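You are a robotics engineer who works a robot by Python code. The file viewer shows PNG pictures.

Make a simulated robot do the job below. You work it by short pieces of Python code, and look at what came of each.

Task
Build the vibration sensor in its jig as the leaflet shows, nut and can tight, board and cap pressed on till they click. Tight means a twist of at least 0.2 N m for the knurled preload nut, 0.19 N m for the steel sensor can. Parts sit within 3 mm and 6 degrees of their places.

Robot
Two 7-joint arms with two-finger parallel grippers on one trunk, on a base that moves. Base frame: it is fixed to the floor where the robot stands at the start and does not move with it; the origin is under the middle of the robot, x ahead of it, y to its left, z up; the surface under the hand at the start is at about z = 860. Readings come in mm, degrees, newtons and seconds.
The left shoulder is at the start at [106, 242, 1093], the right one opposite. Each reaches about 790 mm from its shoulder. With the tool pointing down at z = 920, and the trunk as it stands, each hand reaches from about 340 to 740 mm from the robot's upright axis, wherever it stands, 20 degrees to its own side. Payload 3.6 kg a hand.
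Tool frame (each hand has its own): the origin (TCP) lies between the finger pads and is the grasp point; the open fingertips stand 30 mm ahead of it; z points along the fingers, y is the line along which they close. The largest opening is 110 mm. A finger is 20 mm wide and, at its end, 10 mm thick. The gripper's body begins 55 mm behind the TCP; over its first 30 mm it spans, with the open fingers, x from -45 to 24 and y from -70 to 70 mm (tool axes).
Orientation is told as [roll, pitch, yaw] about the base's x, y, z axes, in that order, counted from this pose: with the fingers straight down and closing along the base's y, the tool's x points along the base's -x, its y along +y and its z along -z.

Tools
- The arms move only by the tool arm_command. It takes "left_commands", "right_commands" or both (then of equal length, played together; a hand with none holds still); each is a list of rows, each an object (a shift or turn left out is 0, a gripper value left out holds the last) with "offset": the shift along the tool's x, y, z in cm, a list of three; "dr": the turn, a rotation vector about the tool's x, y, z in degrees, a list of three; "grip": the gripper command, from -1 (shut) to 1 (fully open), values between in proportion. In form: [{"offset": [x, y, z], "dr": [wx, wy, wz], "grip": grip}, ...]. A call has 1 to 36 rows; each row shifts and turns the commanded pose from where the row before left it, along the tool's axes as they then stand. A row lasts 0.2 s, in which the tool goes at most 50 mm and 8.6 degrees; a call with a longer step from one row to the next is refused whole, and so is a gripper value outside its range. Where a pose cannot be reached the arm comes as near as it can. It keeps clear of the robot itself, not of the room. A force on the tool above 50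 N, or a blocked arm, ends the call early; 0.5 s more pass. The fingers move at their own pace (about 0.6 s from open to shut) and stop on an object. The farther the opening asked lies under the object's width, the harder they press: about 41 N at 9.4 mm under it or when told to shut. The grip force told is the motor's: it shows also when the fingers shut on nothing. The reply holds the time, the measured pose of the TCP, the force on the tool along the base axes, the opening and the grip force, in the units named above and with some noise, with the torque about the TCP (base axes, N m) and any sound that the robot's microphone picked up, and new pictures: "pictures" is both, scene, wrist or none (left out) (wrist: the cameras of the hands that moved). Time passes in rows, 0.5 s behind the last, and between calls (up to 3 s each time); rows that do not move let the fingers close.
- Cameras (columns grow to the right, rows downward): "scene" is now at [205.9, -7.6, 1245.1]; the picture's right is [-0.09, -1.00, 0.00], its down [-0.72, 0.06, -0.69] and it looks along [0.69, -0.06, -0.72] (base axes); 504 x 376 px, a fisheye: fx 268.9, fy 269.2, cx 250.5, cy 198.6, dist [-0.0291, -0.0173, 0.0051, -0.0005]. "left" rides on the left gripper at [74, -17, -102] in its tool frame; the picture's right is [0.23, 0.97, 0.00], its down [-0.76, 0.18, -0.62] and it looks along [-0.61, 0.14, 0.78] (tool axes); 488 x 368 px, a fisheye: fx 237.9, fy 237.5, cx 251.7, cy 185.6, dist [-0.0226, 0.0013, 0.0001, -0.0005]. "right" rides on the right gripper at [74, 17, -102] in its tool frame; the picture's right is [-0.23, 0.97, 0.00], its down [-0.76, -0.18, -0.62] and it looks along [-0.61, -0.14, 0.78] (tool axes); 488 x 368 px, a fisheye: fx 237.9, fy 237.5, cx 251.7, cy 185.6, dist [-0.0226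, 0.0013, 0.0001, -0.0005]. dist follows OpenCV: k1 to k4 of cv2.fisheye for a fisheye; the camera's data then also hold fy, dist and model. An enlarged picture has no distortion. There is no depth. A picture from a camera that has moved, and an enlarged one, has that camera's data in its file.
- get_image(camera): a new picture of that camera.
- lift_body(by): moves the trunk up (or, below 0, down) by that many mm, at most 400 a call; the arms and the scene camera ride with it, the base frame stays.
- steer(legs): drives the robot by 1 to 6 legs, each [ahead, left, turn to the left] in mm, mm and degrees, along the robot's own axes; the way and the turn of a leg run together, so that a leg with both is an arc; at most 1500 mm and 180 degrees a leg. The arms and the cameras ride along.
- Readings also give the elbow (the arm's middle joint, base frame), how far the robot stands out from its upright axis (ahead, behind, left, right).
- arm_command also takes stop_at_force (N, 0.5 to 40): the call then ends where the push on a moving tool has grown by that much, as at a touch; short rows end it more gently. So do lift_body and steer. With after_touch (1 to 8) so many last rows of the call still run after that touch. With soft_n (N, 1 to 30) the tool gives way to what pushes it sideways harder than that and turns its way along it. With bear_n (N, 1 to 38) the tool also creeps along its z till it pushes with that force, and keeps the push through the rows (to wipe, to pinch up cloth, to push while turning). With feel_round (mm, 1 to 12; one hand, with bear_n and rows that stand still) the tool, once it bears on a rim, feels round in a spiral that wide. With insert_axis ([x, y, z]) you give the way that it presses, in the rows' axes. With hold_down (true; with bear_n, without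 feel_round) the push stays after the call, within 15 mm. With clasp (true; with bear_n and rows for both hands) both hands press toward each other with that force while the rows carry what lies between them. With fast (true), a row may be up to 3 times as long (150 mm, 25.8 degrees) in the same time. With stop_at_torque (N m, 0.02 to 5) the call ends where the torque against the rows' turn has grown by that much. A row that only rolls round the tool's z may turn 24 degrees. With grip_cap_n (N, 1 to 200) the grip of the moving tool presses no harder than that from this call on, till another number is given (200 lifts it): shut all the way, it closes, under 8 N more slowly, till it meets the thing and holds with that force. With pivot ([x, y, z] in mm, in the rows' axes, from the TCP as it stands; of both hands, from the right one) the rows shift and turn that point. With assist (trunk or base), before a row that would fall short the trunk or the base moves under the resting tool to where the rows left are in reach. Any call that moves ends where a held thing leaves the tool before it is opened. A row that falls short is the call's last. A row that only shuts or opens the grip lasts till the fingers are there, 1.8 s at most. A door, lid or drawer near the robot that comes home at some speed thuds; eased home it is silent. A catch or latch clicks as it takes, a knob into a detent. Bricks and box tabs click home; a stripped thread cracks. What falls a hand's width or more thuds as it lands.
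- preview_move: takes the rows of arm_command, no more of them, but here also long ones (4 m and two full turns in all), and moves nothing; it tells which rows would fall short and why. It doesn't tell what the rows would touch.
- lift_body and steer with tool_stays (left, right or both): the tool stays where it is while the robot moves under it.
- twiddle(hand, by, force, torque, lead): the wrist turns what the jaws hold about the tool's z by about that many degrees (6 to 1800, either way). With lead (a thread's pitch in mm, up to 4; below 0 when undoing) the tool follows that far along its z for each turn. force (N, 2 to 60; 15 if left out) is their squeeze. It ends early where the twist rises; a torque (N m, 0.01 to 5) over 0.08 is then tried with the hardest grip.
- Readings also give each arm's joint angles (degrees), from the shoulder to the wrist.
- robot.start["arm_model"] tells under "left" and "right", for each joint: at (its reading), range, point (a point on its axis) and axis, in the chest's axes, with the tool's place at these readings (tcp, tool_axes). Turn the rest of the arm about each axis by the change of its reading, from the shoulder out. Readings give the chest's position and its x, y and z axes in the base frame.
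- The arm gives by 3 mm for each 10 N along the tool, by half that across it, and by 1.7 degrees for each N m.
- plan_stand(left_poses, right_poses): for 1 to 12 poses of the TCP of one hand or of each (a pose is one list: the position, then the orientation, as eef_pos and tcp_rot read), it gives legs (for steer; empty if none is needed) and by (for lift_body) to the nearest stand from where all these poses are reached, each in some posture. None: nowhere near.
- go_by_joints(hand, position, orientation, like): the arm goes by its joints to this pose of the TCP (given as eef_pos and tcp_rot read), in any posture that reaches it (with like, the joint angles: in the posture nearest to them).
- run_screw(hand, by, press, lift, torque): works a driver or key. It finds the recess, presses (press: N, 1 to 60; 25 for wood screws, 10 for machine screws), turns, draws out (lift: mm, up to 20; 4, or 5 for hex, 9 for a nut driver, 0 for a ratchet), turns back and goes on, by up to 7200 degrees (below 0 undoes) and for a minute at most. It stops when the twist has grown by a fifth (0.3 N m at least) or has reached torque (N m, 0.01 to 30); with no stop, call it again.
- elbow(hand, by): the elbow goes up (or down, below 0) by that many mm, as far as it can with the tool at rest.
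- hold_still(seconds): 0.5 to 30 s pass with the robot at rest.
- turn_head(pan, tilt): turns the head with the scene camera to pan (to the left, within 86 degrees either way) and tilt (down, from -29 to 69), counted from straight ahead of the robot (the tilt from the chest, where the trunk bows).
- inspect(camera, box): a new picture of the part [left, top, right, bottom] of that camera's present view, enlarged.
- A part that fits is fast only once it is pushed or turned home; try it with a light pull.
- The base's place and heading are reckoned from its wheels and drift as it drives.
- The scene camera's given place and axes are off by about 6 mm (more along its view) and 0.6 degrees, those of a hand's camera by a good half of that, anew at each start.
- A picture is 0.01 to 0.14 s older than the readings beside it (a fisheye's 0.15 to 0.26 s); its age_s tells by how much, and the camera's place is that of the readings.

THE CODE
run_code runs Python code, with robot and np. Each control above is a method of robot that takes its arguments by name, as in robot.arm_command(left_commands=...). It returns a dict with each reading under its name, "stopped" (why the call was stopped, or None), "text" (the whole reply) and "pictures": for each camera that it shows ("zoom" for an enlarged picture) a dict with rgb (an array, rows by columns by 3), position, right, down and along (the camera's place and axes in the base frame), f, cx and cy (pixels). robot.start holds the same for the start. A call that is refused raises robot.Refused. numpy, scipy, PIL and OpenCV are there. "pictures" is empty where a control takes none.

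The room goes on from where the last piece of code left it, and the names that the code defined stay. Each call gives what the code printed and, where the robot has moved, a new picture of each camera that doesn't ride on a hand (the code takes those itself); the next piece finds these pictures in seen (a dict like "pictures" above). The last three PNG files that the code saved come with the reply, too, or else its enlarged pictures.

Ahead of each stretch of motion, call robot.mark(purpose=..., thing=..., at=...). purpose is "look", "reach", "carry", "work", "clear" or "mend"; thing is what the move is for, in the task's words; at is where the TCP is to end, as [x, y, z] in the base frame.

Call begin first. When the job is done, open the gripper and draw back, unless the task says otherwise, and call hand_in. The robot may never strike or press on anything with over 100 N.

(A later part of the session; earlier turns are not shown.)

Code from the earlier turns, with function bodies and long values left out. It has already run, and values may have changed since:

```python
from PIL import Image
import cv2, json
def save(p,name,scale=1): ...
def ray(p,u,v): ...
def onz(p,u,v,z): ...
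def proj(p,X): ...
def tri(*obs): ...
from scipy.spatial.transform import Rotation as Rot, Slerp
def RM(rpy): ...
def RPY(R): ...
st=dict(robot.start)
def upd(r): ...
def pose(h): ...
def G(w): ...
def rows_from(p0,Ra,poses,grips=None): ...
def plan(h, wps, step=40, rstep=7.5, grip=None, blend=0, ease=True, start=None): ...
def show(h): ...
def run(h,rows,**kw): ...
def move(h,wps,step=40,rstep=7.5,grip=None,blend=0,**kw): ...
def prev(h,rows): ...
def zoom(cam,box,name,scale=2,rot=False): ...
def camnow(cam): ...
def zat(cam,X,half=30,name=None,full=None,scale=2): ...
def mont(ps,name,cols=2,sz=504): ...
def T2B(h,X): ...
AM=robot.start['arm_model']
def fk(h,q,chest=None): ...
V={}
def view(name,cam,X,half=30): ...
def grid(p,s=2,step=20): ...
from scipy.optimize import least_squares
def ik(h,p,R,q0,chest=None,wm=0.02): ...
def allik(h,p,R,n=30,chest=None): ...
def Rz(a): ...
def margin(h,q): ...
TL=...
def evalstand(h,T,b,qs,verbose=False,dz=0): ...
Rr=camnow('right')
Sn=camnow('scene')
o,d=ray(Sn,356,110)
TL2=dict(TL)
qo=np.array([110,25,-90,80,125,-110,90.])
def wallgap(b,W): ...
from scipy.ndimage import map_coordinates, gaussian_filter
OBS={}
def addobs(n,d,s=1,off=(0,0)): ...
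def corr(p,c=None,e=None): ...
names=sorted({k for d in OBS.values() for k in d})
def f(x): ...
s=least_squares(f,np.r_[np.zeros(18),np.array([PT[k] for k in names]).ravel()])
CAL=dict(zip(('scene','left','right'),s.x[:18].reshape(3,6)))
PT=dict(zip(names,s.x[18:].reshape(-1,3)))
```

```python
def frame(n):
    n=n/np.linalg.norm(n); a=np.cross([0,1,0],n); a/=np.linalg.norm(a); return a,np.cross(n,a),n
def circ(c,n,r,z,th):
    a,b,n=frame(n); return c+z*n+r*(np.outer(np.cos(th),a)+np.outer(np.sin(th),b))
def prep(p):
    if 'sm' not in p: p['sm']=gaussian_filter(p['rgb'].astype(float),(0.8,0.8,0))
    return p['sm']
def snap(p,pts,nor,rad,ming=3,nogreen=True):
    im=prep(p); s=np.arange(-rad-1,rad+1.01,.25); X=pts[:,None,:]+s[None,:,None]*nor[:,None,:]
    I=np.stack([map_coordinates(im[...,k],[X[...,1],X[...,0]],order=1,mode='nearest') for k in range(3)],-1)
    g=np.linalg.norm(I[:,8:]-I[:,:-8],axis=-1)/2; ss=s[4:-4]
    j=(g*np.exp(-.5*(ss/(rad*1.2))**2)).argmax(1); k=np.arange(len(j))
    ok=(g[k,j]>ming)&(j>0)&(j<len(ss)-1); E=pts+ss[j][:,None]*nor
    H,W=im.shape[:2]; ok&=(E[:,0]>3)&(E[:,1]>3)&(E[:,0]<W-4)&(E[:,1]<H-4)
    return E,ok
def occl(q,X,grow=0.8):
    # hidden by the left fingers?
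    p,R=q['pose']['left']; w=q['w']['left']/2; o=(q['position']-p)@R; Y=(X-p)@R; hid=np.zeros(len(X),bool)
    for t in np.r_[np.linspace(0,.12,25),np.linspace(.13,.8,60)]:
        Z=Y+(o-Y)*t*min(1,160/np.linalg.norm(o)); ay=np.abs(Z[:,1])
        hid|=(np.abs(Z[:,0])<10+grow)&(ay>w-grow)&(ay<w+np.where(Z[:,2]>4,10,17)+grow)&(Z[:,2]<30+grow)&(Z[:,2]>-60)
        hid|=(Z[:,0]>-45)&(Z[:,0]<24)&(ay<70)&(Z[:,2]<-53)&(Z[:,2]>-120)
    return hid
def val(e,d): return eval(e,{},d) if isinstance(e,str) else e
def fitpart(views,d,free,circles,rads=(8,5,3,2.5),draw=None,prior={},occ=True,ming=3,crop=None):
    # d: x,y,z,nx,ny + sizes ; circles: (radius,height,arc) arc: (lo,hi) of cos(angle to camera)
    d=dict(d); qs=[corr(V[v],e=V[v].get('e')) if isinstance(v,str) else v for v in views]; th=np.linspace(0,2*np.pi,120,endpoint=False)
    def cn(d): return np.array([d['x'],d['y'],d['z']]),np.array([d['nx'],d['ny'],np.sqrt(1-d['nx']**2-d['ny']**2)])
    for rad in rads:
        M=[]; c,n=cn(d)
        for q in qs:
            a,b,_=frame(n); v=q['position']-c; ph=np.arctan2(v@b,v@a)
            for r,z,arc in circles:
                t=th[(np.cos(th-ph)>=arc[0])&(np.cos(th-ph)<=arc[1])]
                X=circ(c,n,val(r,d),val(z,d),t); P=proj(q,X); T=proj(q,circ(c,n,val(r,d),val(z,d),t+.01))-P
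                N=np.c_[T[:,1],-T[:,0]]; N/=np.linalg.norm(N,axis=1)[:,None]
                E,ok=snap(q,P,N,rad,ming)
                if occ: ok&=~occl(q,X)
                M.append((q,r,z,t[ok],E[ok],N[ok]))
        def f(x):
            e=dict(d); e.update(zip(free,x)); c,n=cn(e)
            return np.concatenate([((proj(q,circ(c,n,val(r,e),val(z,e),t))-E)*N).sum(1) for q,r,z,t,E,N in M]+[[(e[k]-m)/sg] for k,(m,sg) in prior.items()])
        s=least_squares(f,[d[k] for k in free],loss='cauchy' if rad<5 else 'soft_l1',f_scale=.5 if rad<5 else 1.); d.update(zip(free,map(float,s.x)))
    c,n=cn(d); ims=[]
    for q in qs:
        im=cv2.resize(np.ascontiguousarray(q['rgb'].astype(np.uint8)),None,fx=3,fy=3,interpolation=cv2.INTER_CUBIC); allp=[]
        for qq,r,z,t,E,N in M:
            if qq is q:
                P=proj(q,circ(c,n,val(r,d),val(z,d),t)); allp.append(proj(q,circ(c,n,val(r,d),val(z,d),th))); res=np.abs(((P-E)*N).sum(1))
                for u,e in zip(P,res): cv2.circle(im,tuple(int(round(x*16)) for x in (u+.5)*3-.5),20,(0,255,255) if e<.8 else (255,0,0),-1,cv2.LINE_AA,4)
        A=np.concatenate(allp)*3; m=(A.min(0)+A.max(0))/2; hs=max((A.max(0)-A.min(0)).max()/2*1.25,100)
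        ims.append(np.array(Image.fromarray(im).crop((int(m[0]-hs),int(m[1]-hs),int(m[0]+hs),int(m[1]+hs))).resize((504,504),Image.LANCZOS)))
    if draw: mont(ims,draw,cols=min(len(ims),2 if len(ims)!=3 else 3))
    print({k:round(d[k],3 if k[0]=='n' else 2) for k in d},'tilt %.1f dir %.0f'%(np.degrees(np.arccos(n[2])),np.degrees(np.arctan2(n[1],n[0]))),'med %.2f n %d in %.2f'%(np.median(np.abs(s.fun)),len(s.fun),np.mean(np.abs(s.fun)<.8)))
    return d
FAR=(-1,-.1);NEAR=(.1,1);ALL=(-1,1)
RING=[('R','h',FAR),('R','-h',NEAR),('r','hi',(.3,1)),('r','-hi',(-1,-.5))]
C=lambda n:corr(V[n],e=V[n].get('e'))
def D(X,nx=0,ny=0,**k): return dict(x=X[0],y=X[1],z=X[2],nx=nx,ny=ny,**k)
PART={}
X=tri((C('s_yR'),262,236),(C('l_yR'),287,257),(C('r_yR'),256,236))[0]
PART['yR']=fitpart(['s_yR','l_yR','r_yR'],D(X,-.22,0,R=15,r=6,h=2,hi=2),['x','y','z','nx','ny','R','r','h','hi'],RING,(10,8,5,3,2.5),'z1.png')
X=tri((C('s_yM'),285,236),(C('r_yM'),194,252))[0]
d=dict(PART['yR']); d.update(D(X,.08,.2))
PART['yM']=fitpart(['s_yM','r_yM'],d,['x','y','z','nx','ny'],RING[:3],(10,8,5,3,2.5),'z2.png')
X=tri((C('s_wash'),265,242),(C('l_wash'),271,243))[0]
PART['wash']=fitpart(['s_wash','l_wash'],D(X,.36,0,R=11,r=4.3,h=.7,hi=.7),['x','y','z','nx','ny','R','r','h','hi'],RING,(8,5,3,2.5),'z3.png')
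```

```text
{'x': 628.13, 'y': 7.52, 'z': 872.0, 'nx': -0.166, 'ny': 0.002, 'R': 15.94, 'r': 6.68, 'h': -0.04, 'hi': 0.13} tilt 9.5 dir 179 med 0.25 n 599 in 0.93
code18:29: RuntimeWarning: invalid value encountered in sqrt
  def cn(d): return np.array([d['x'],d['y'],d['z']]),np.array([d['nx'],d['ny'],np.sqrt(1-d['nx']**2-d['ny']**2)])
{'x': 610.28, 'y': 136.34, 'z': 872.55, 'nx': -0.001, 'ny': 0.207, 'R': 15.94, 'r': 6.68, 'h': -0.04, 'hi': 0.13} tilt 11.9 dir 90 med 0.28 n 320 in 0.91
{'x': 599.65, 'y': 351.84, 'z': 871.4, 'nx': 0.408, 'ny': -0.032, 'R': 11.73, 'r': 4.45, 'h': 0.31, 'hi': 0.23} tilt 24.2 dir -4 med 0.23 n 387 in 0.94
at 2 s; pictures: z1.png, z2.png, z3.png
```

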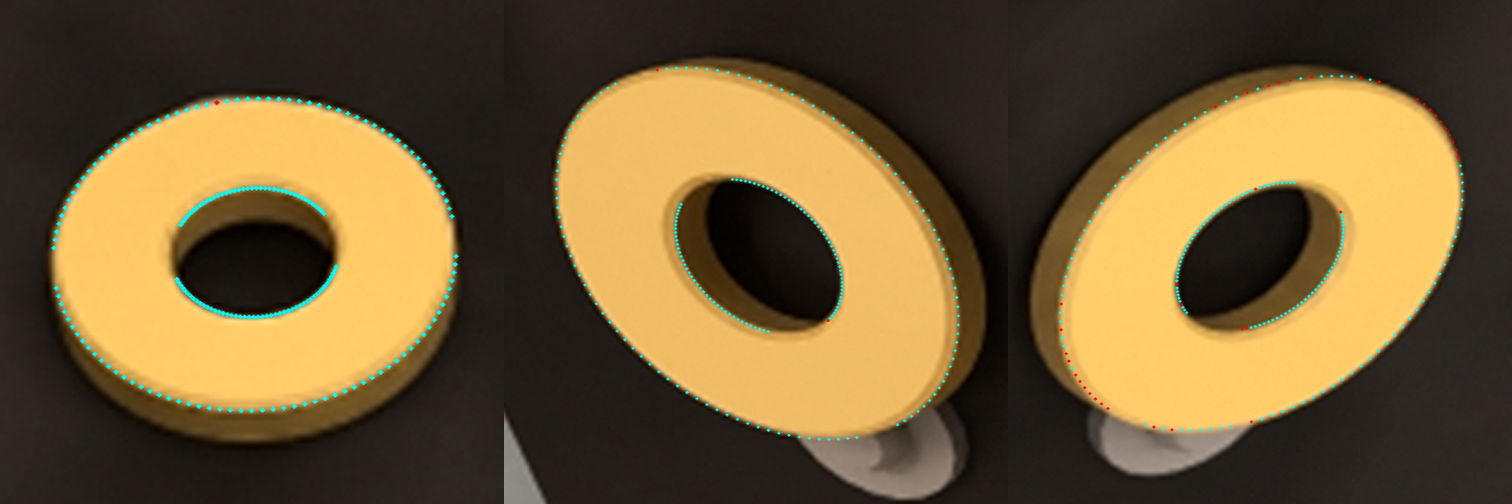

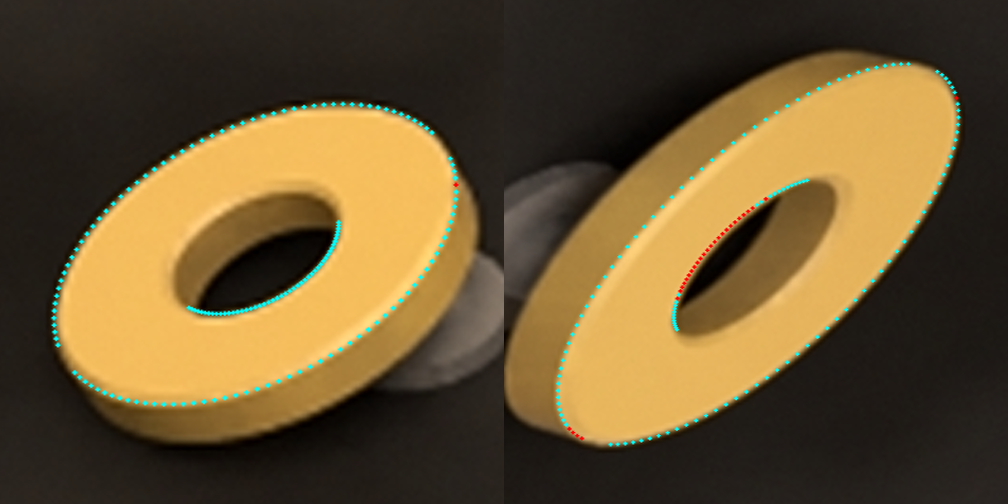

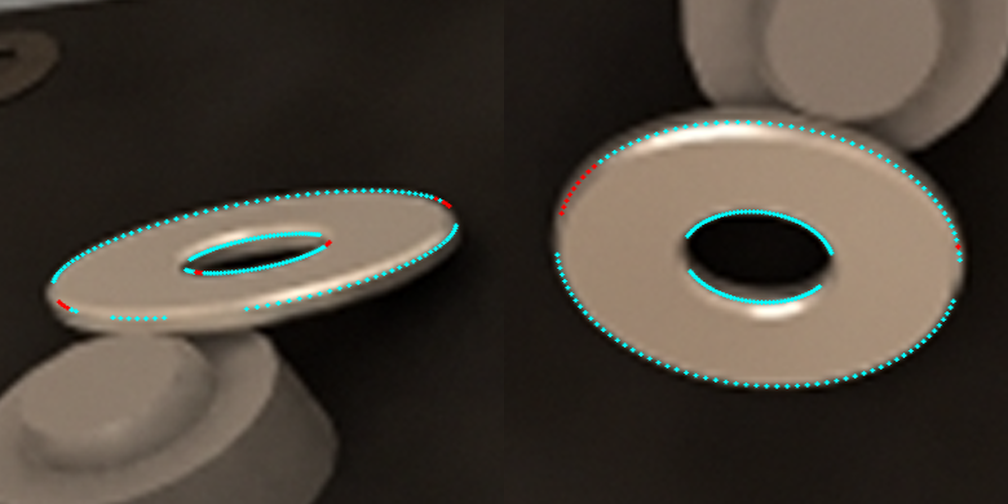

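```python
robot.mark(purpose='reach',thing='sleeve',at=[578,-75,1135])
r=upd(robot.steer(legs=[[46,-151,-23]])); show('left'); print(st['robot x, y, heading'])
r=upd(robot.turn_head(pan=64,tilt=40)); print(r['text'])
Sn=r['pictures']['scene']; print({k:v for k,v in Sn.items() if k!='rgb'}); save(Sn,'s.png',2)
```

```text
left t 4.2 pos [578.8, -74.2, 1136.6] rot [0.0, 0.1, -23.5] F [0.0, -0.3, 1.0] M [0.04, 0.02, -0.03] w 109.9 ff 0.1 stopped None
[17.7, -153.9, -23.4]
time_s: 6.0
left_eef_pos: [579.2, -72.3, 1135.2]
left_tcp_rot: [0.0, 0.1, -23.5]
left_force: [0.1, 0.1, 0.1]
left_moment: [-0.01, -0.02, 0.0]
left_grip_width: 109.9
left_finger_force: 0.0
left_joint angles: [169.2, -23.5, 141.0, 94.9, -117.3, -96.5, -8.9]
left_elbow: [297.0, -130.2, 1351.6]
right_eef_pos: [318.1, -590.9, 1112.6]
right_tcp_rot: [0.0, 0.1, -23.4]
right_force: [-0.2, -0.5, 0.4]
right_moment: [0.0, 0.04, 0.02]
right_grip_width: 110.0
right_finger_force: 0.1
right_joint angles: [162.9, 50.0, -127.0, 106.1, -91.4, 114.0, -172.7]
right_elbow: [41.1, -671.2, 1273.5]
trunk travel left (down, up): [-211.0, 553.0]
robot x, y, heading: [17.8, -153.6, -23.3]
stands out: [533.0, 311.0, 369.0, 543.0]
chest position: [94.6, -188.6, 1096.8]
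chest axes: [[0.8903, -0.3873, -0.2397], [0.3989, 0.917, 0.0001], [0.2198, -0.0957, 0.9709]]
head pan, tilt: [63.9, 40.0]
{'position': array([ 194.5, -144.3, 1254.3]), 'right': array([ 0.65, -0.76, -0.  ]), 'down': array([-0.49, -0.42, -0.77]), 'along': array([ 0.58,  0.5 , -0.64]), 'f': 268.9, 'cx': 250.5, 'cy': 198.6, 'fy': 269.2, 'dist': array([-0.03, -0.02,  0.01, -0.  ]), 'model': 'fisheye', 'age_s': 0.176}
at 6 s; pictures: scene, s.png
```

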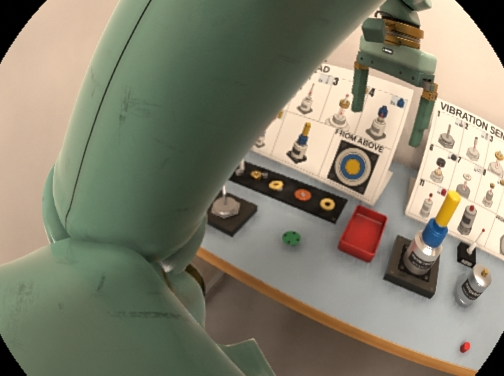

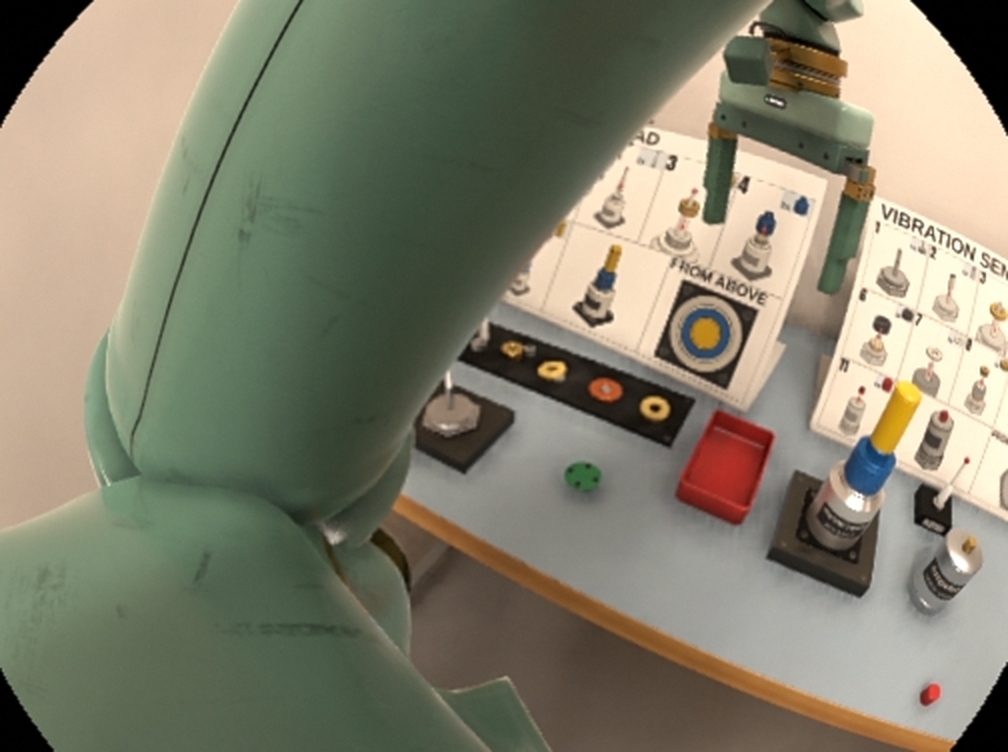

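```python
_view=view
def view(name,cam,X,half=30):
    p=_view(name,cam,X,half); p['stand']=1; return p
view('a_jig','left',[471,164,890],30); view('a_yR','left',[632,5,866],26); view('a_wash','left',[595,365,866],16)
print(V['a_jig']['position'],T2B('left',[74,-17,-102]),V['l_jig']['position'],V['l_jig']['pose']['left'][0]+V['l_jig']['pose']['left'][1]@[74,-17,-102])
z=zoom('scene',[440,120,504,250],None)
mont([V['a_jig'],V['a_yR'],V['a_wash'],z],'z1.png')
zoom('scene',[470,165,504,225],'z2.png')
q1,e=ik('left',np.array([540,230,1120.]),RM([0,0,0]),np.array([125,50,-85,95,150,-125,85.]),wm=.1); print(q1,e,fk('left',q1)[2][3])
for p,o in [([540,230,1090],[0,0,0]),([617,249,905],[0,0,0]),([471,164,990],[0,0,0]),([471,164,915],[0,0,0])]:
    q,e=ik('left',np.array(p,float),RM(o),q1,wm=.1); print(q,e,fk('left',q)[2][3])
```

```text
[ 506.2  -59.5 1235.8] [ 504.72  -58.45 1237.33] [ 412.4  282.5 1237.5] [ 411.48  281.4  1237.03]
[  42.36  123.98  -19.89   95.65  163.27 -122.41   59.56] 0.006782767245480234 [ 262.93  289.9  1251.44]
[  46.06  121.66  -24.89   99.49  157.98 -118.26   58.96] 0.005498665532383056 [ 262.25  298.66 1236.14]
[ 47.76  98.32 -41.2   89.96 127.73 -99.93  48.73] 0.0018244959602761637 [ 335.74  309.76 1126.3 ]
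[  64.94  121.29  -46.8   129.43  141.67 -101.72   69.65] 0.004033067771860592 [ 227.76  319.83 1198.21]
[ 62.92 118.6  -59.95 132.16 124.3  -86.26  65.82] 0.012048407251750052 [ 242.9   322.35 1186.67]
at 6 s; pictures: z1.png, z2.png
```

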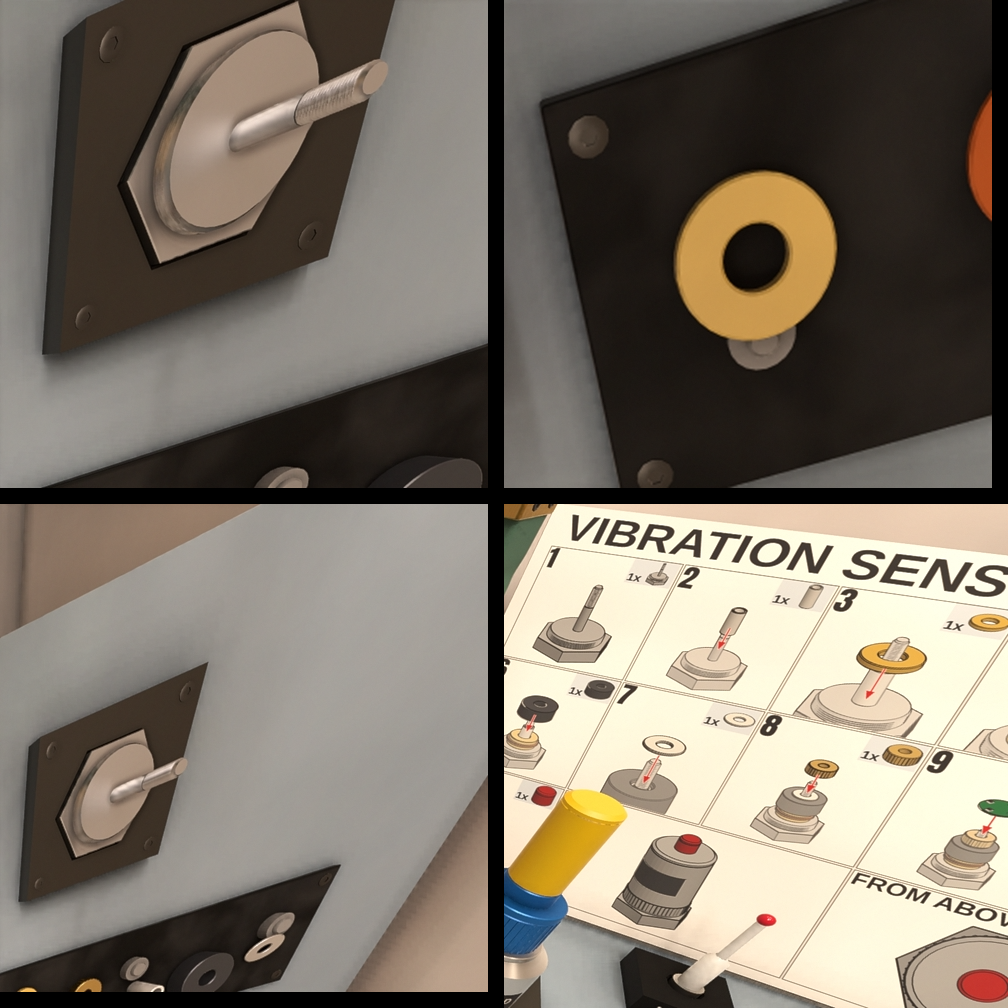

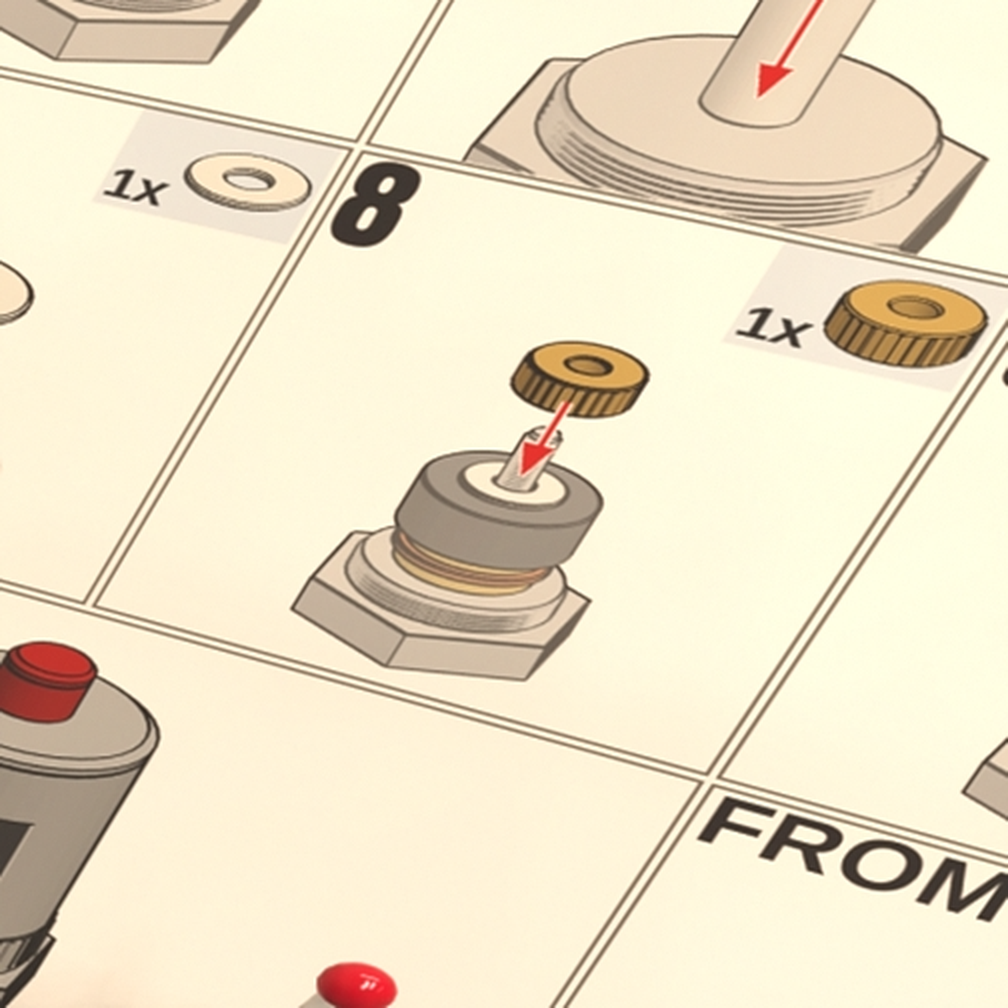

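```python
def ikfix(h,p,R,q0,j,v):
    def f(q):
        a,B,_=fk(h,q); return np.r_[(a-p),Rot.from_matrix(B.T@R).as_rotvec(degrees=True)*5,(q[j]-v)]
    s=least_squares(f,q0); return s.x,np.linalg.norm(s.fun)
for p,o in [([570,150,1090],[0,0,0]),([600,200,1060],[0,0,0]),([617,249,905],[0,0,0]),([471,164,1050],[0,0,0]),([471,164,915],[0,0,0]),([625,7,897],[0,-10,0]),([610,352,897],[0,24,0]),([586,-363,940],[0,0,-40]),([471,-395,895],[0,0,-40])]:
    print(p)
    for v in (60,90,115,140):
        q,e=ikfix('left',np.array(p,float),RM(o),np.array([v,70 if p[1]>0 else 10,-80,95,135,-110,70.]),0,v); print('   ',q.round(0),round(e,1),fk('left',q)[2][3].round(0))
```

```text
[570, 150, 1090]
    [  60.   90.  -13.  106.  190. -180.  132.] 21.9 [ 355.  302. 1108.]
    [  93.   88.  -45.  105.  189. -180.  132.] 19.7 [ 363.  298. 1107.]
    [ 118.   87.  -71.  103.  189. -180.  132.] 15.5 [ 369.  294. 1112.]
    [ 143.   86.  -97.  102.  190. -180.  132.] 8.6 [ 370.  292. 1122.]
[600, 200, 1060]
    [  61.   88.  -17.   94.  181. -180.  119.] 6.7 [ 364.  297. 1099.]
    [  90.   87.  -46.   93.  181. -180.  119.] 1.4 [ 367.  295. 1104.]
    [ 115.   88.  -72.   93.  171. -169.  108.] 0.0 [ 366.  296. 1109.]
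    [ 140.   88.  -98.   93.  167. -164.  103.] 0.0 [ 364.  297. 1113.]
[617, 249, 905]
    [  60.   97.  -51.   90.  127. -103.   50.] 0.0 [ 335.  311. 1115.]
    [  90.   95.  -77.   90.  126. -108.   53.] 0.0 [ 335.  312. 1099.]
    [ 115.   95. -100.   90.  125. -112.   55.] 0.0 [ 335.  312. 1088.]
    [ 140.   96. -122.   90.  125. -116.   57.] 0.0 [ 335.  312. 1075.]
[471, 164, 1050]
    [  60.  125.  -34.  124.  155. -110.   71.] 0.0 [ 222.  310. 1223.]
    [  90.  109.  -48.  124.  167. -143.  101.] 0.0 [ 262.  332. 1130.]
    [ 115.  104.  -67.  124.  185. -167.  125.] 0.0 [ 284.  330. 1094.]
    [ 129.  104.  -80.  125.  196. -180.  139.] 15.0 [ 290.  328. 1077.]
[471, 164, 915]
    [ 60. 119. -58. 132. 124. -84.  65.] 0.0 [ 244.  320. 1195.]
    [  90.  114.  -77.  132.  127. -104.   75.] 0.0 [ 239.  336. 1122.]
    [ 115.  113.  -95.  132.  131. -119.   83.] 0.0 [ 241.  336. 1071.]
    [ 140.  116. -112.  132.  139. -138.   95.] 0.0 [ 248.  327. 1018.]
[625, 7, 897]
    [  60.   66.  -38.  112.  114. -126.  102.] 0.0 [ 428.  234. 1011.]
    [  90.   73.  -75.  112.  112. -107.   95.] 0.0 [ 430.  246. 1072.]
    [ 115.   73. -105.  112.  112.  -97.   92.] 0.0 [ 430.  246. 1108.]
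    [ 140.   69. -135.  112.  113.  -84.   88.] 0.0 [ 431.  237. 1154.]
[610, 352, 897]
    [  63.   74.  -28.   45.  151. -180.   75.] 3.9 [ 411.  260. 1046.]
    [  90.   78.  -75.   43.  141. -147.   46.] 0.0 [ 412.  263. 1077.]
    [ 115.   78. -114.   43.  147. -136.   38.] 0.0 [ 414.  262. 1099.]
    [ 140.   68. -170.   43.  166. -116.   21.] 0.0 [ 429.  243. 1141.]
[586, -363, 940]
    [  82.   -5.  -37.   64.  129. -180.  116.] 22.6 [ 462. -132.  998.]
    [  90.    2.  -55.   63.  119. -147.   93.] 0.0 [ 485. -109. 1034.]
    [ 115.    7. -103.   63.  137. -103.   69.] 0.0 [ 495.  -89. 1147.]
    [ 140.  -19. -168.   63.  201.  -72.   25.] 0.0 [ 398. -174. 1242.]
[471, -395, 895]
    [  74.   -6.  -50.   81.  137. -180.  137.] 14.1 [ 438. -137.  953.]
    [  90.    2.  -73.   80.  120. -130.  105.] 0.0 [ 482. -112. 1026.]
    [ 115.    2. -106.   80.  131.  -91.   86.] 0.0 [ 485. -112. 1145.]
    [ 140.  -15. -143.   80.  168.  -59.   52.] 0.0 [ 400. -167. 1248.]
at 6 s; pictures: none, as the robot has not moved
```

```python
tp=[540,220,1110]
q1,e=ikfix('left',np.array(tp,float),RM([0,-8,0]),np.array([50,120,-25,100,155,-120,60.]),0,50); print(q1,e,fk('left',q1)[2][3])
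robot.mark(purpose='reach',thing='sleeve',at=tp)
try:
    r=upd(robot.go_by_joints(hand='left',position=tp,orientation=[0,-8,0],like=[float(x) for x in q1])); print(r['text'])
except robot.Refused as ex: print('refused',ex)
```

```text
[  50.    125.47  -25.55  103.82  153.7  -109.44   55.78] 3.7561083338918926e-13 [ 239.49  296.97 1245.77]
refused it found no way there; nothing moved
at 6 s; pictures: scene
```

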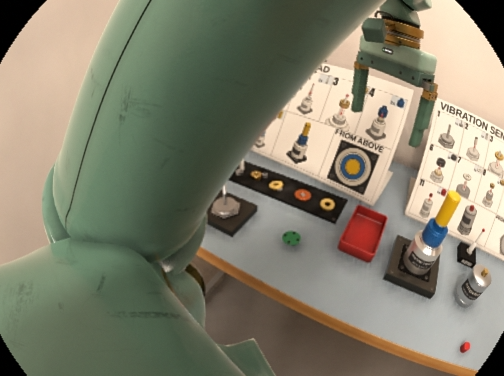

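```python
from scipy.optimize import minimize
q0=np.array(st['left_joint angles']); rg=np.array(AM['left']['range'])
def fkv(Q):
    m=AM['left']; n=len(Q); R=np.tile(np.eye(3),(n,1,1)); t=np.zeros((n,3)); pts=[]
    for i in range(7):
        a=np.array(m['axis'][i]); a/=np.linalg.norm(a); c=np.array(m['point'][i]); pts.append(R@c+t)
        Ri=Rot.from_rotvec(np.outer(np.radians(Q[:,i]-m['at'][i]),a)).as_matrix()
        t=t+np.einsum('nij,nj->ni',R,c-Ri@c); R=R@Ri
    Cc=np.array(st['chest axes']).T; c0=np.array(st['chest position'])
    return c0+(R@np.array(m['tcp'])+t)@Cc.T, Cc@R@np.array(m['tool_axes']).T, [c0+x@Cc.T for x in pts]
def segd(P,a,b):
    u=b-a; s=np.clip((P-a)@u/(u@u),0,1); return np.linalg.norm(P-a-np.outer(s,u),axis=1)
ss=np.linspace(0,1,13)[:,None]; goal=np.array([590,240,1030.])
def cost(x,verbose=False):
    qa,qb=x[:7],x[7:]; c=0; pen=lambda v:(np.maximum(v,0)**2).sum()
    for a,b in((q0,qa),(qa,qb)):
        P,R,pts=fkv(a+(b-a)*ss); E=pts[3]; tip=P+30*R[:,:,2]
        c+=np.linalg.norm(np.diff(P,axis=0),axis=1).sum()+2*np.degrees(Rot.from_matrix(np.transpose(R[:-1],(0,2,1))@R[1:]).magnitude()).sum()
        c+=pen(segd(P,P[0],P[-1])-160)+pen(min(P[0,2],P[-1,2])-25-P[:,2])+pen(1020-E[:,2])+pen(tip[:,0]-np.clip(640+(tip[:,2]-1000)*.8,640,760))+pen(P[:,1]-330)
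        c+=pen(170-segd(tip,np.array([585,-225,860.]),np.array([585,-225,1055.])))+pen(140-segd(E,np.array([585,-225,860.]),np.array([585,-225,1055.])))
        if verbose:
            for i in range(0,13,2): print(P[i].round(0),RPY(R[i]).round(0),'elbow',E[i].round(0),'wrist',pts[5][i].round(0))
    c+=.2*((P[-1]-goal)**2).sum()+3*np.degrees(Rot.from_matrix(R[-1].T@RM([0,-5,0])).magnitude())**2+pen(1170-E[-1,2])
    return c
best=None
for xa in ([100,0,40,90,0,-130,20],[90,20,0,90,50,-130,40],[120,-10,80,90,-40,-120,10]):
    s=minimize(cost,np.r_[xa,[55,105,-30,95,145,-115,60]],bounds=[(a+10,b-10) for a,b in rg]*2,method='L-BFGS-B',options=dict(maxiter=300,maxfun=6000))
    print(s.fun,s.x.round(0))
    if best is None or s.fun<best.fun: best=s
cost(best.x,True)
```

```text
1058.4599858826616 [ 111.   -0.   49.   74.  -16. -154.   -3.   50.  107.  -26.   95.  143. -119.   61.]
1058.4599865809955 [ 111.   -0.   49.   74.  -16. -154.   -3.   50.  107.  -26.   95.  143. -119.   61.]
1058.4599886550416 [ 111.   -0.   49.   74.  -16. -154.   -3.   50.  107.  -26.   95.  143. -119.   61.]
[ 579.  -73. 1136.] [ -0.   0. -24.] elbow [ 296. -130. 1350.] wrist [ 579.  -73. 1326.]
[ 606.  -34. 1132.] [ -8.  -1. -13.] elbow [ 344. -124. 1332.] wrist [ 608.   -5. 1319.]
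[ 632.    9. 1133.] [-13.  -4.  -5.] elbow [ 387. -116. 1307.] wrist [ 622.   52. 1318.]
[ 653.   52. 1139.] [-12.  -8.  -1.] elbow [ 425. -108. 1275.] wrist [ 627.   93. 1323.]
[ 670.   85. 1149.] [ -7. -12.  -3.] elbow [ 456. -100. 1237.] wrist [ 630.  111. 1333.]
[ 684.  104. 1159.] [  2. -14.  -9.] elbow [ 480.  -90. 1196.] wrist [ 638.  103. 1343.]
[ 699.  106. 1160.] [ 14.  -9. -20.] elbow [ 498.  -79. 1151.] wrist [ 654.   72. 1342.]
[ 699.  106. 1160.] [ 14.  -9. -20.] elbow [ 498.  -79. 1151.] wrist [ 654.   72. 1342.]
[ 730.  201. 1162.] [ 18. -28.  -9.] elbow [ 521.    9. 1101.] wrist [ 637.  156. 1322.]
[ 738.  261. 1184.] [ 24. -41.  -9.] elbow [ 511.  100. 1062.] wrist [ 613.  202. 1314.]
[ 737.  272. 1192.] [ 30. -45. -18.] elbow [ 474.  186. 1046.] wrist [ 596.  217. 1307.]
[ 723.  255. 1157.] [ 26. -39. -22.] elbow [ 419.  255. 1060.] wrist [ 592.  218. 1290.]
[ 676.  242. 1091.] [ 13. -25. -15.] elbow [ 360.  300. 1103.] wrist [ 591.  221. 1260.]
[ 594.  240. 1037.] [ 1. -4. -0.] elbow [ 307.  313. 1170.] wrist [ 581.  238. 1226.]
at 6 s; pictures: none, as the robot has not moved
```

```python
qa,qb=best.x[:7],best.x[7:]
robot.mark(purpose='reach',thing='sleeve',at=[594,240,1037])
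for q in (qa,qb):
    p,R,_=fk('left',q)
    try:
        r=upd(robot.go_by_joints(hand='left',position=[float(x) for x in p],orientation=[float(x) for x in RPY(R)],like=[float(x) for x in q])); show('left'); print(st['left_joint angles'],st['left_elbow'])
    except robot.Refused as ex: print('refused',ex); break
    if st['stopped']: break
print(st['text'])
Ln=camnow('left'); save(Ln,'l.png',2)
```

```text
left t 9.3 pos [698.8, 107.2, 1159.8] rot [14.4, -9.3, -20.0] F [-0.1, 1.0, -0.2] M [-0.04, -0.01, 0.02] w 109.9 ff 0.0 stopped None
[114.4, -2.8, 54.1, 74.5, -29.6, -144.3, -11.3] [492.1, -88.2, 1162.3]
left t 13.2 pos [592.9, 240.0, 1036.8] rot [0.7, -4.0, -0.2] F [-0.1, -0.2, -0.2] M [-0.02, 0.03, 0.03] w 109.9 ff 0.1 stopped None
[46.8, 108.8, -25.4, 95.2, 142.7, -114.9, 58.3] [301.8, 311.3, 1181.3]
time_s: 13.2
left_eef_pos: [592.9, 240.0, 1036.8]
left_tcp_rot: [0.7, -4.0, -0.2]
left_force: [-0.1, -0.2, -0.2]
left_moment: [-0.02, 0.03, 0.03]
left_grip_width: 109.9
left_finger_force: 0.1
left_joint angles: [46.8, 108.8, -25.4, 95.2, 142.7, -114.9, 58.3]
left_elbow: [301.8, 311.3, 1181.3]
right_eef_pos: [318.2, -590.6, 1112.6]
right_tcp_rot: [0.0, 0.1, -23.4]
right_force: [0.1, -0.5, -0.6]
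right_moment: [-0.04, -0.01, 0.0]
right_grip_width: 110.0
right_finger_force: 0.0
right_joint angles: [162.8, 50.0, -127.0, 106.1, -91.4, 113.9, -172.6]
right_elbow: [42.0, -672.3, 1272.1]
trunk travel left (down, up): [-211.0, 553.0]
robot x, y, heading: [17.8, -153.6, -23.3]
stands out: [506.0, 311.0, 660.0, 543.0]
chest position: [93.8, -187.5, 1096.7]
chest axes: [[0.8904, -0.3874, -0.2388], [0.3989, 0.917, -0.0001], [0.219, -0.0951, 0.9711]]
head pan, tilt: [63.9, 40.0]
at 13 s; pictures: scene, l.png
```

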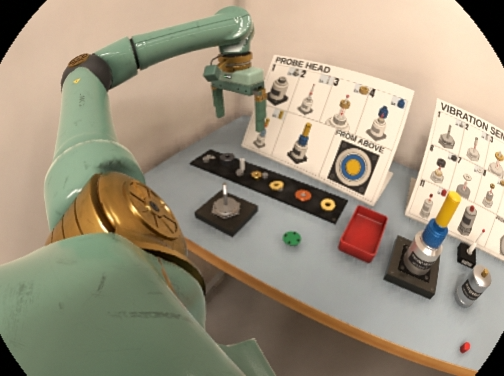

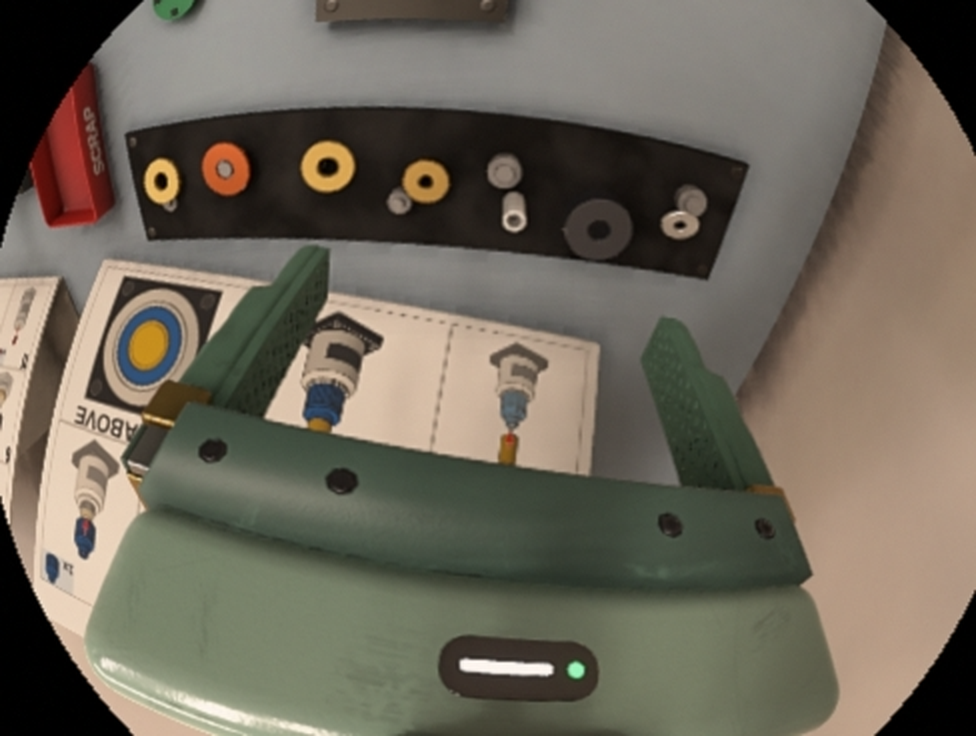

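```python
PX=dict(wash=[595,365,866],mass=[616,300,875],sleeve=[612,249,878],nut=[613,196,868],yM=[610,137,868],org=[619,64,868],yR=[632,-5,866])
for n,X in PX.items():
    view('b_'+n,'left',X,34 if n in('wash','yR') else 24); view('t_'+n,'scene',X,20)
view('t_jig','scene',[471,164,895],36)
view('b_f0','left',T2B('left',[0,-55,20]),40); view('b_f1','left',T2B('left',[0,55,20]),40)
def ovl(p,pts,col=(255,0,0)):
    im=np.ascontiguousarray(p['rgb'].astype(np.uint8)).copy(); im=(255*(im/255.)**0.7).astype(np.uint8)
    for u in proj(p,np.array(pts)):
        if np.abs(u).max()<2000: cv2.circle(im,tuple(int(round(x*16)) for x in u),24,col,-1,cv2.LINE_AA,4)
    return im
mont([ovl(C(n),list(PT.values())) for n in('b_wash','b_yR','t_jig','t_wash')],'z1.png')
mont([ovl(C(n),list(PT.values())) for n in('t_yR','b_mass','b_sleeve','t_sleeve')],'z2.png')
mont([ovl(C(n),list(PT.values())) for n in('b_nut','b_yM','b_org','t_org')],'z3.png')
```

```text
at 13 s; pictures: z1.png, z2.png, z3.png
```

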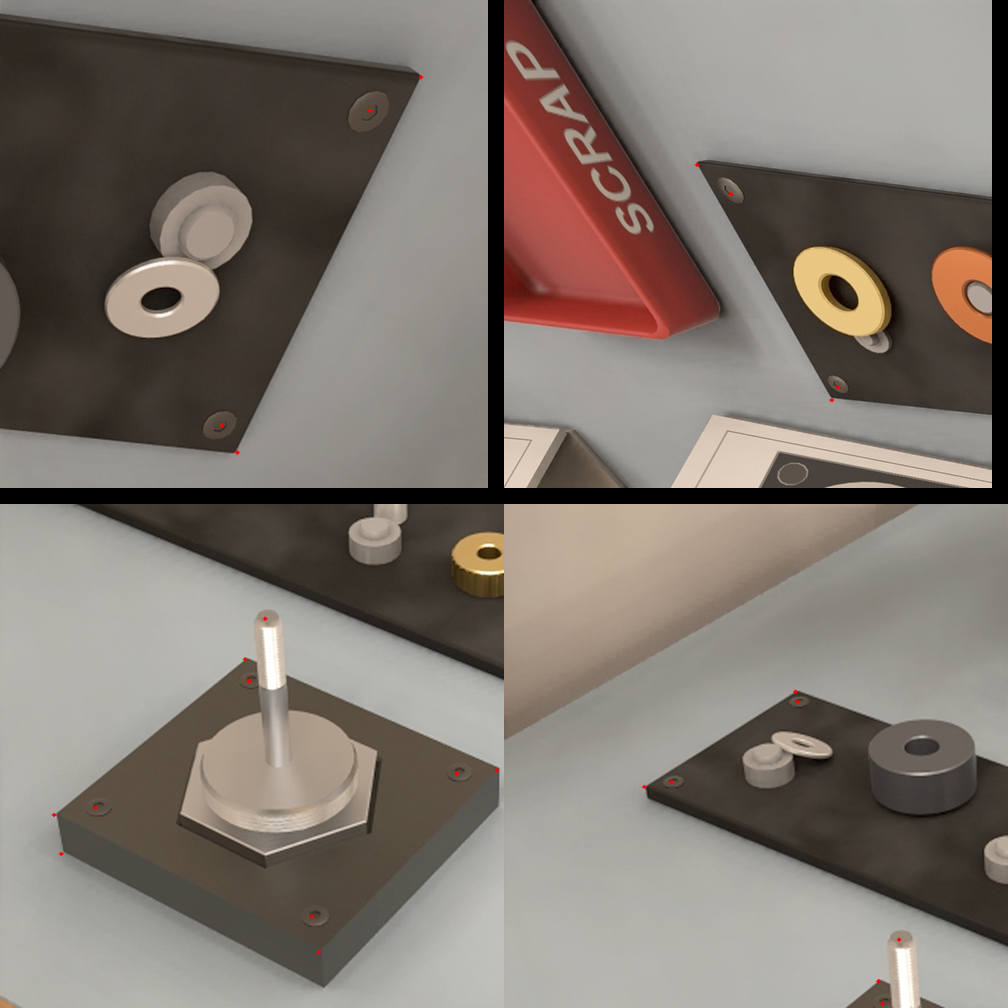

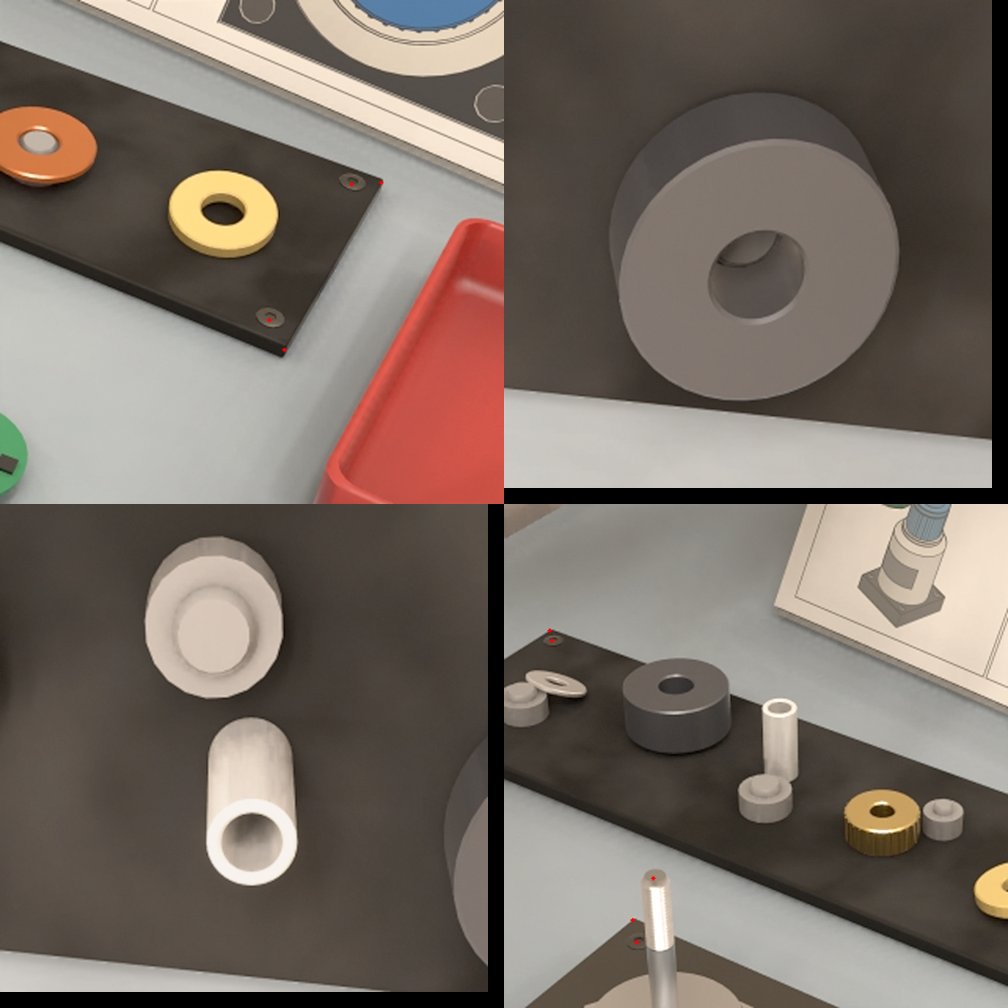

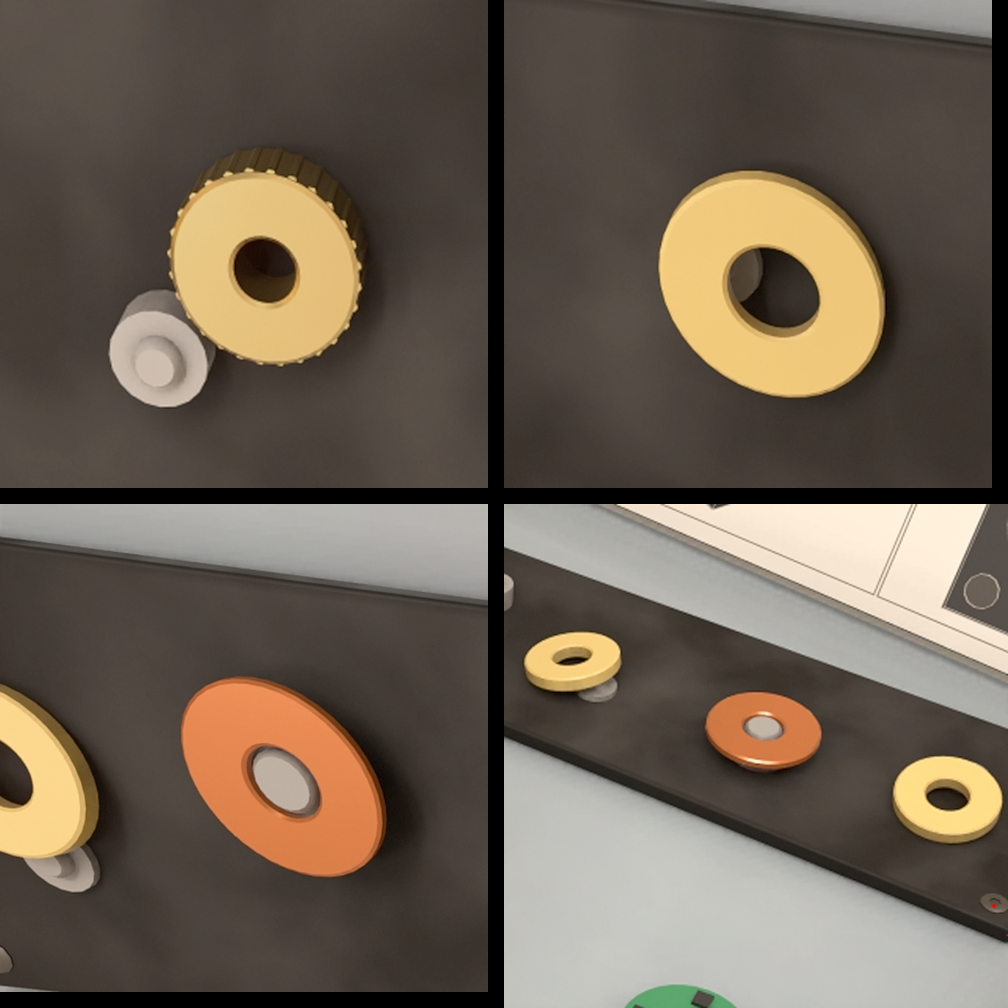

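```python
TOP=[('R',0,ALL),('r',0,ALL)]
CIR=dict(yR=TOP,yM=TOP,org=TOP,wash=RING,mass=TOP,sleeve=[('R',0,FAR),('r',0,ALL),('R','-H',(.5,1))],nut=[('r',0,ALL),('R',0,(.3,1))])
for k in('yR','yM'): PART[k].pop('h',0);PART[k].pop('hi',0)
X=tri((C('b_org'),283,278),(C('t_org'),259,224))[0]
PART['org']=fitpart(['b_org','t_org','s_org','l_org'],D(X,R=18,r=6.7),['x','y','z','R','r'],TOP,(10,8,5,3))
X=tri((C('b_mass'),252,276),(C('t_sleeve'),172,181))[0]
PART['mass']=fitpart(['b_mass','t_mass','s_mass','l_mass'],D(X,R=20,r=6.7),['x','y','z','R','r'],TOP,(10,8,5,3),'z1.png')
X=tri((C('b_sleeve'),252,338),(C('t_sleeve'),275,204))[0]
PART['sleeve']=fitpart(['b_sleeve','t_sleeve','s_sleeve','l_sleeve'],D(X,R=6,r=4.3,H=29),['x','y','z','R','r','H'],CIR['sleeve'],(8,5,3),'z2.png')
X=tri((C('b_nut'),266,270),(C('t_sleeve'),378,306))[0]
PART['nut']=fitpart(['b_nut','t_nut','s_nut','l_nut'],D(X,R=13,r=4.4),['x','y','z','R','r'],CIR['nut'],(6,5,3))
CIR['base']=[('rs',0,ALL),('R','-H',ALL),('r','-H',(.4,1))]
PART['base']=fitpart(['t_jig','s_jig','l_jig','a_jig'],D(PT['stud'],rs=3,R=24,r=4,H=54),['x','y','z','R','r','rs','H'],CIR['base'],(6,5,3),'z3.png')
```

```text
{'x': 615.56, 'y': 65.95, 'z': 875.54, 'nx': 0, 'ny': 0, 'R': 17.87, 'r': 6.43} tilt 0.0 dir 0 med 0.66 n 891 in 0.54
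{'x': 612.63, 'y': 298.75, 'z': 884.68, 'nx': 0, 'ny': 0, 'R': 19.84, 'r': 6.65} tilt 0.0 dir 0 med 0.53 n 950 in 0.67
{'x': 615.05, 'y': 248.83, 'z': 893.83, 'nx': 0, 'ny': 0, 'R': 6.21, 'r': 4.2, 'H': 28.02} tilt 0.0 dir 0 med 0.29 n 817 in 0.81
{'x': 608.94, 'y': 196.13, 'z': 875.79, 'nx': 0, 'ny': 0, 'R': 12.97, 'r': 4.31} tilt 0.0 dir 0 med 0.52 n 668 in 0.61
{'x': 471.68, 'y': 163.89, 'z': 940.29, 'nx': 0, 'ny': 0, 'rs': 3.0, 'R': 23.06, 'r': 4.14, 'H': 52.8} tilt 0.0 dir 0 med 0.75 n 1007 in 0.53
at 13 s; pictures: z1.png, z2.png, z3.png
```

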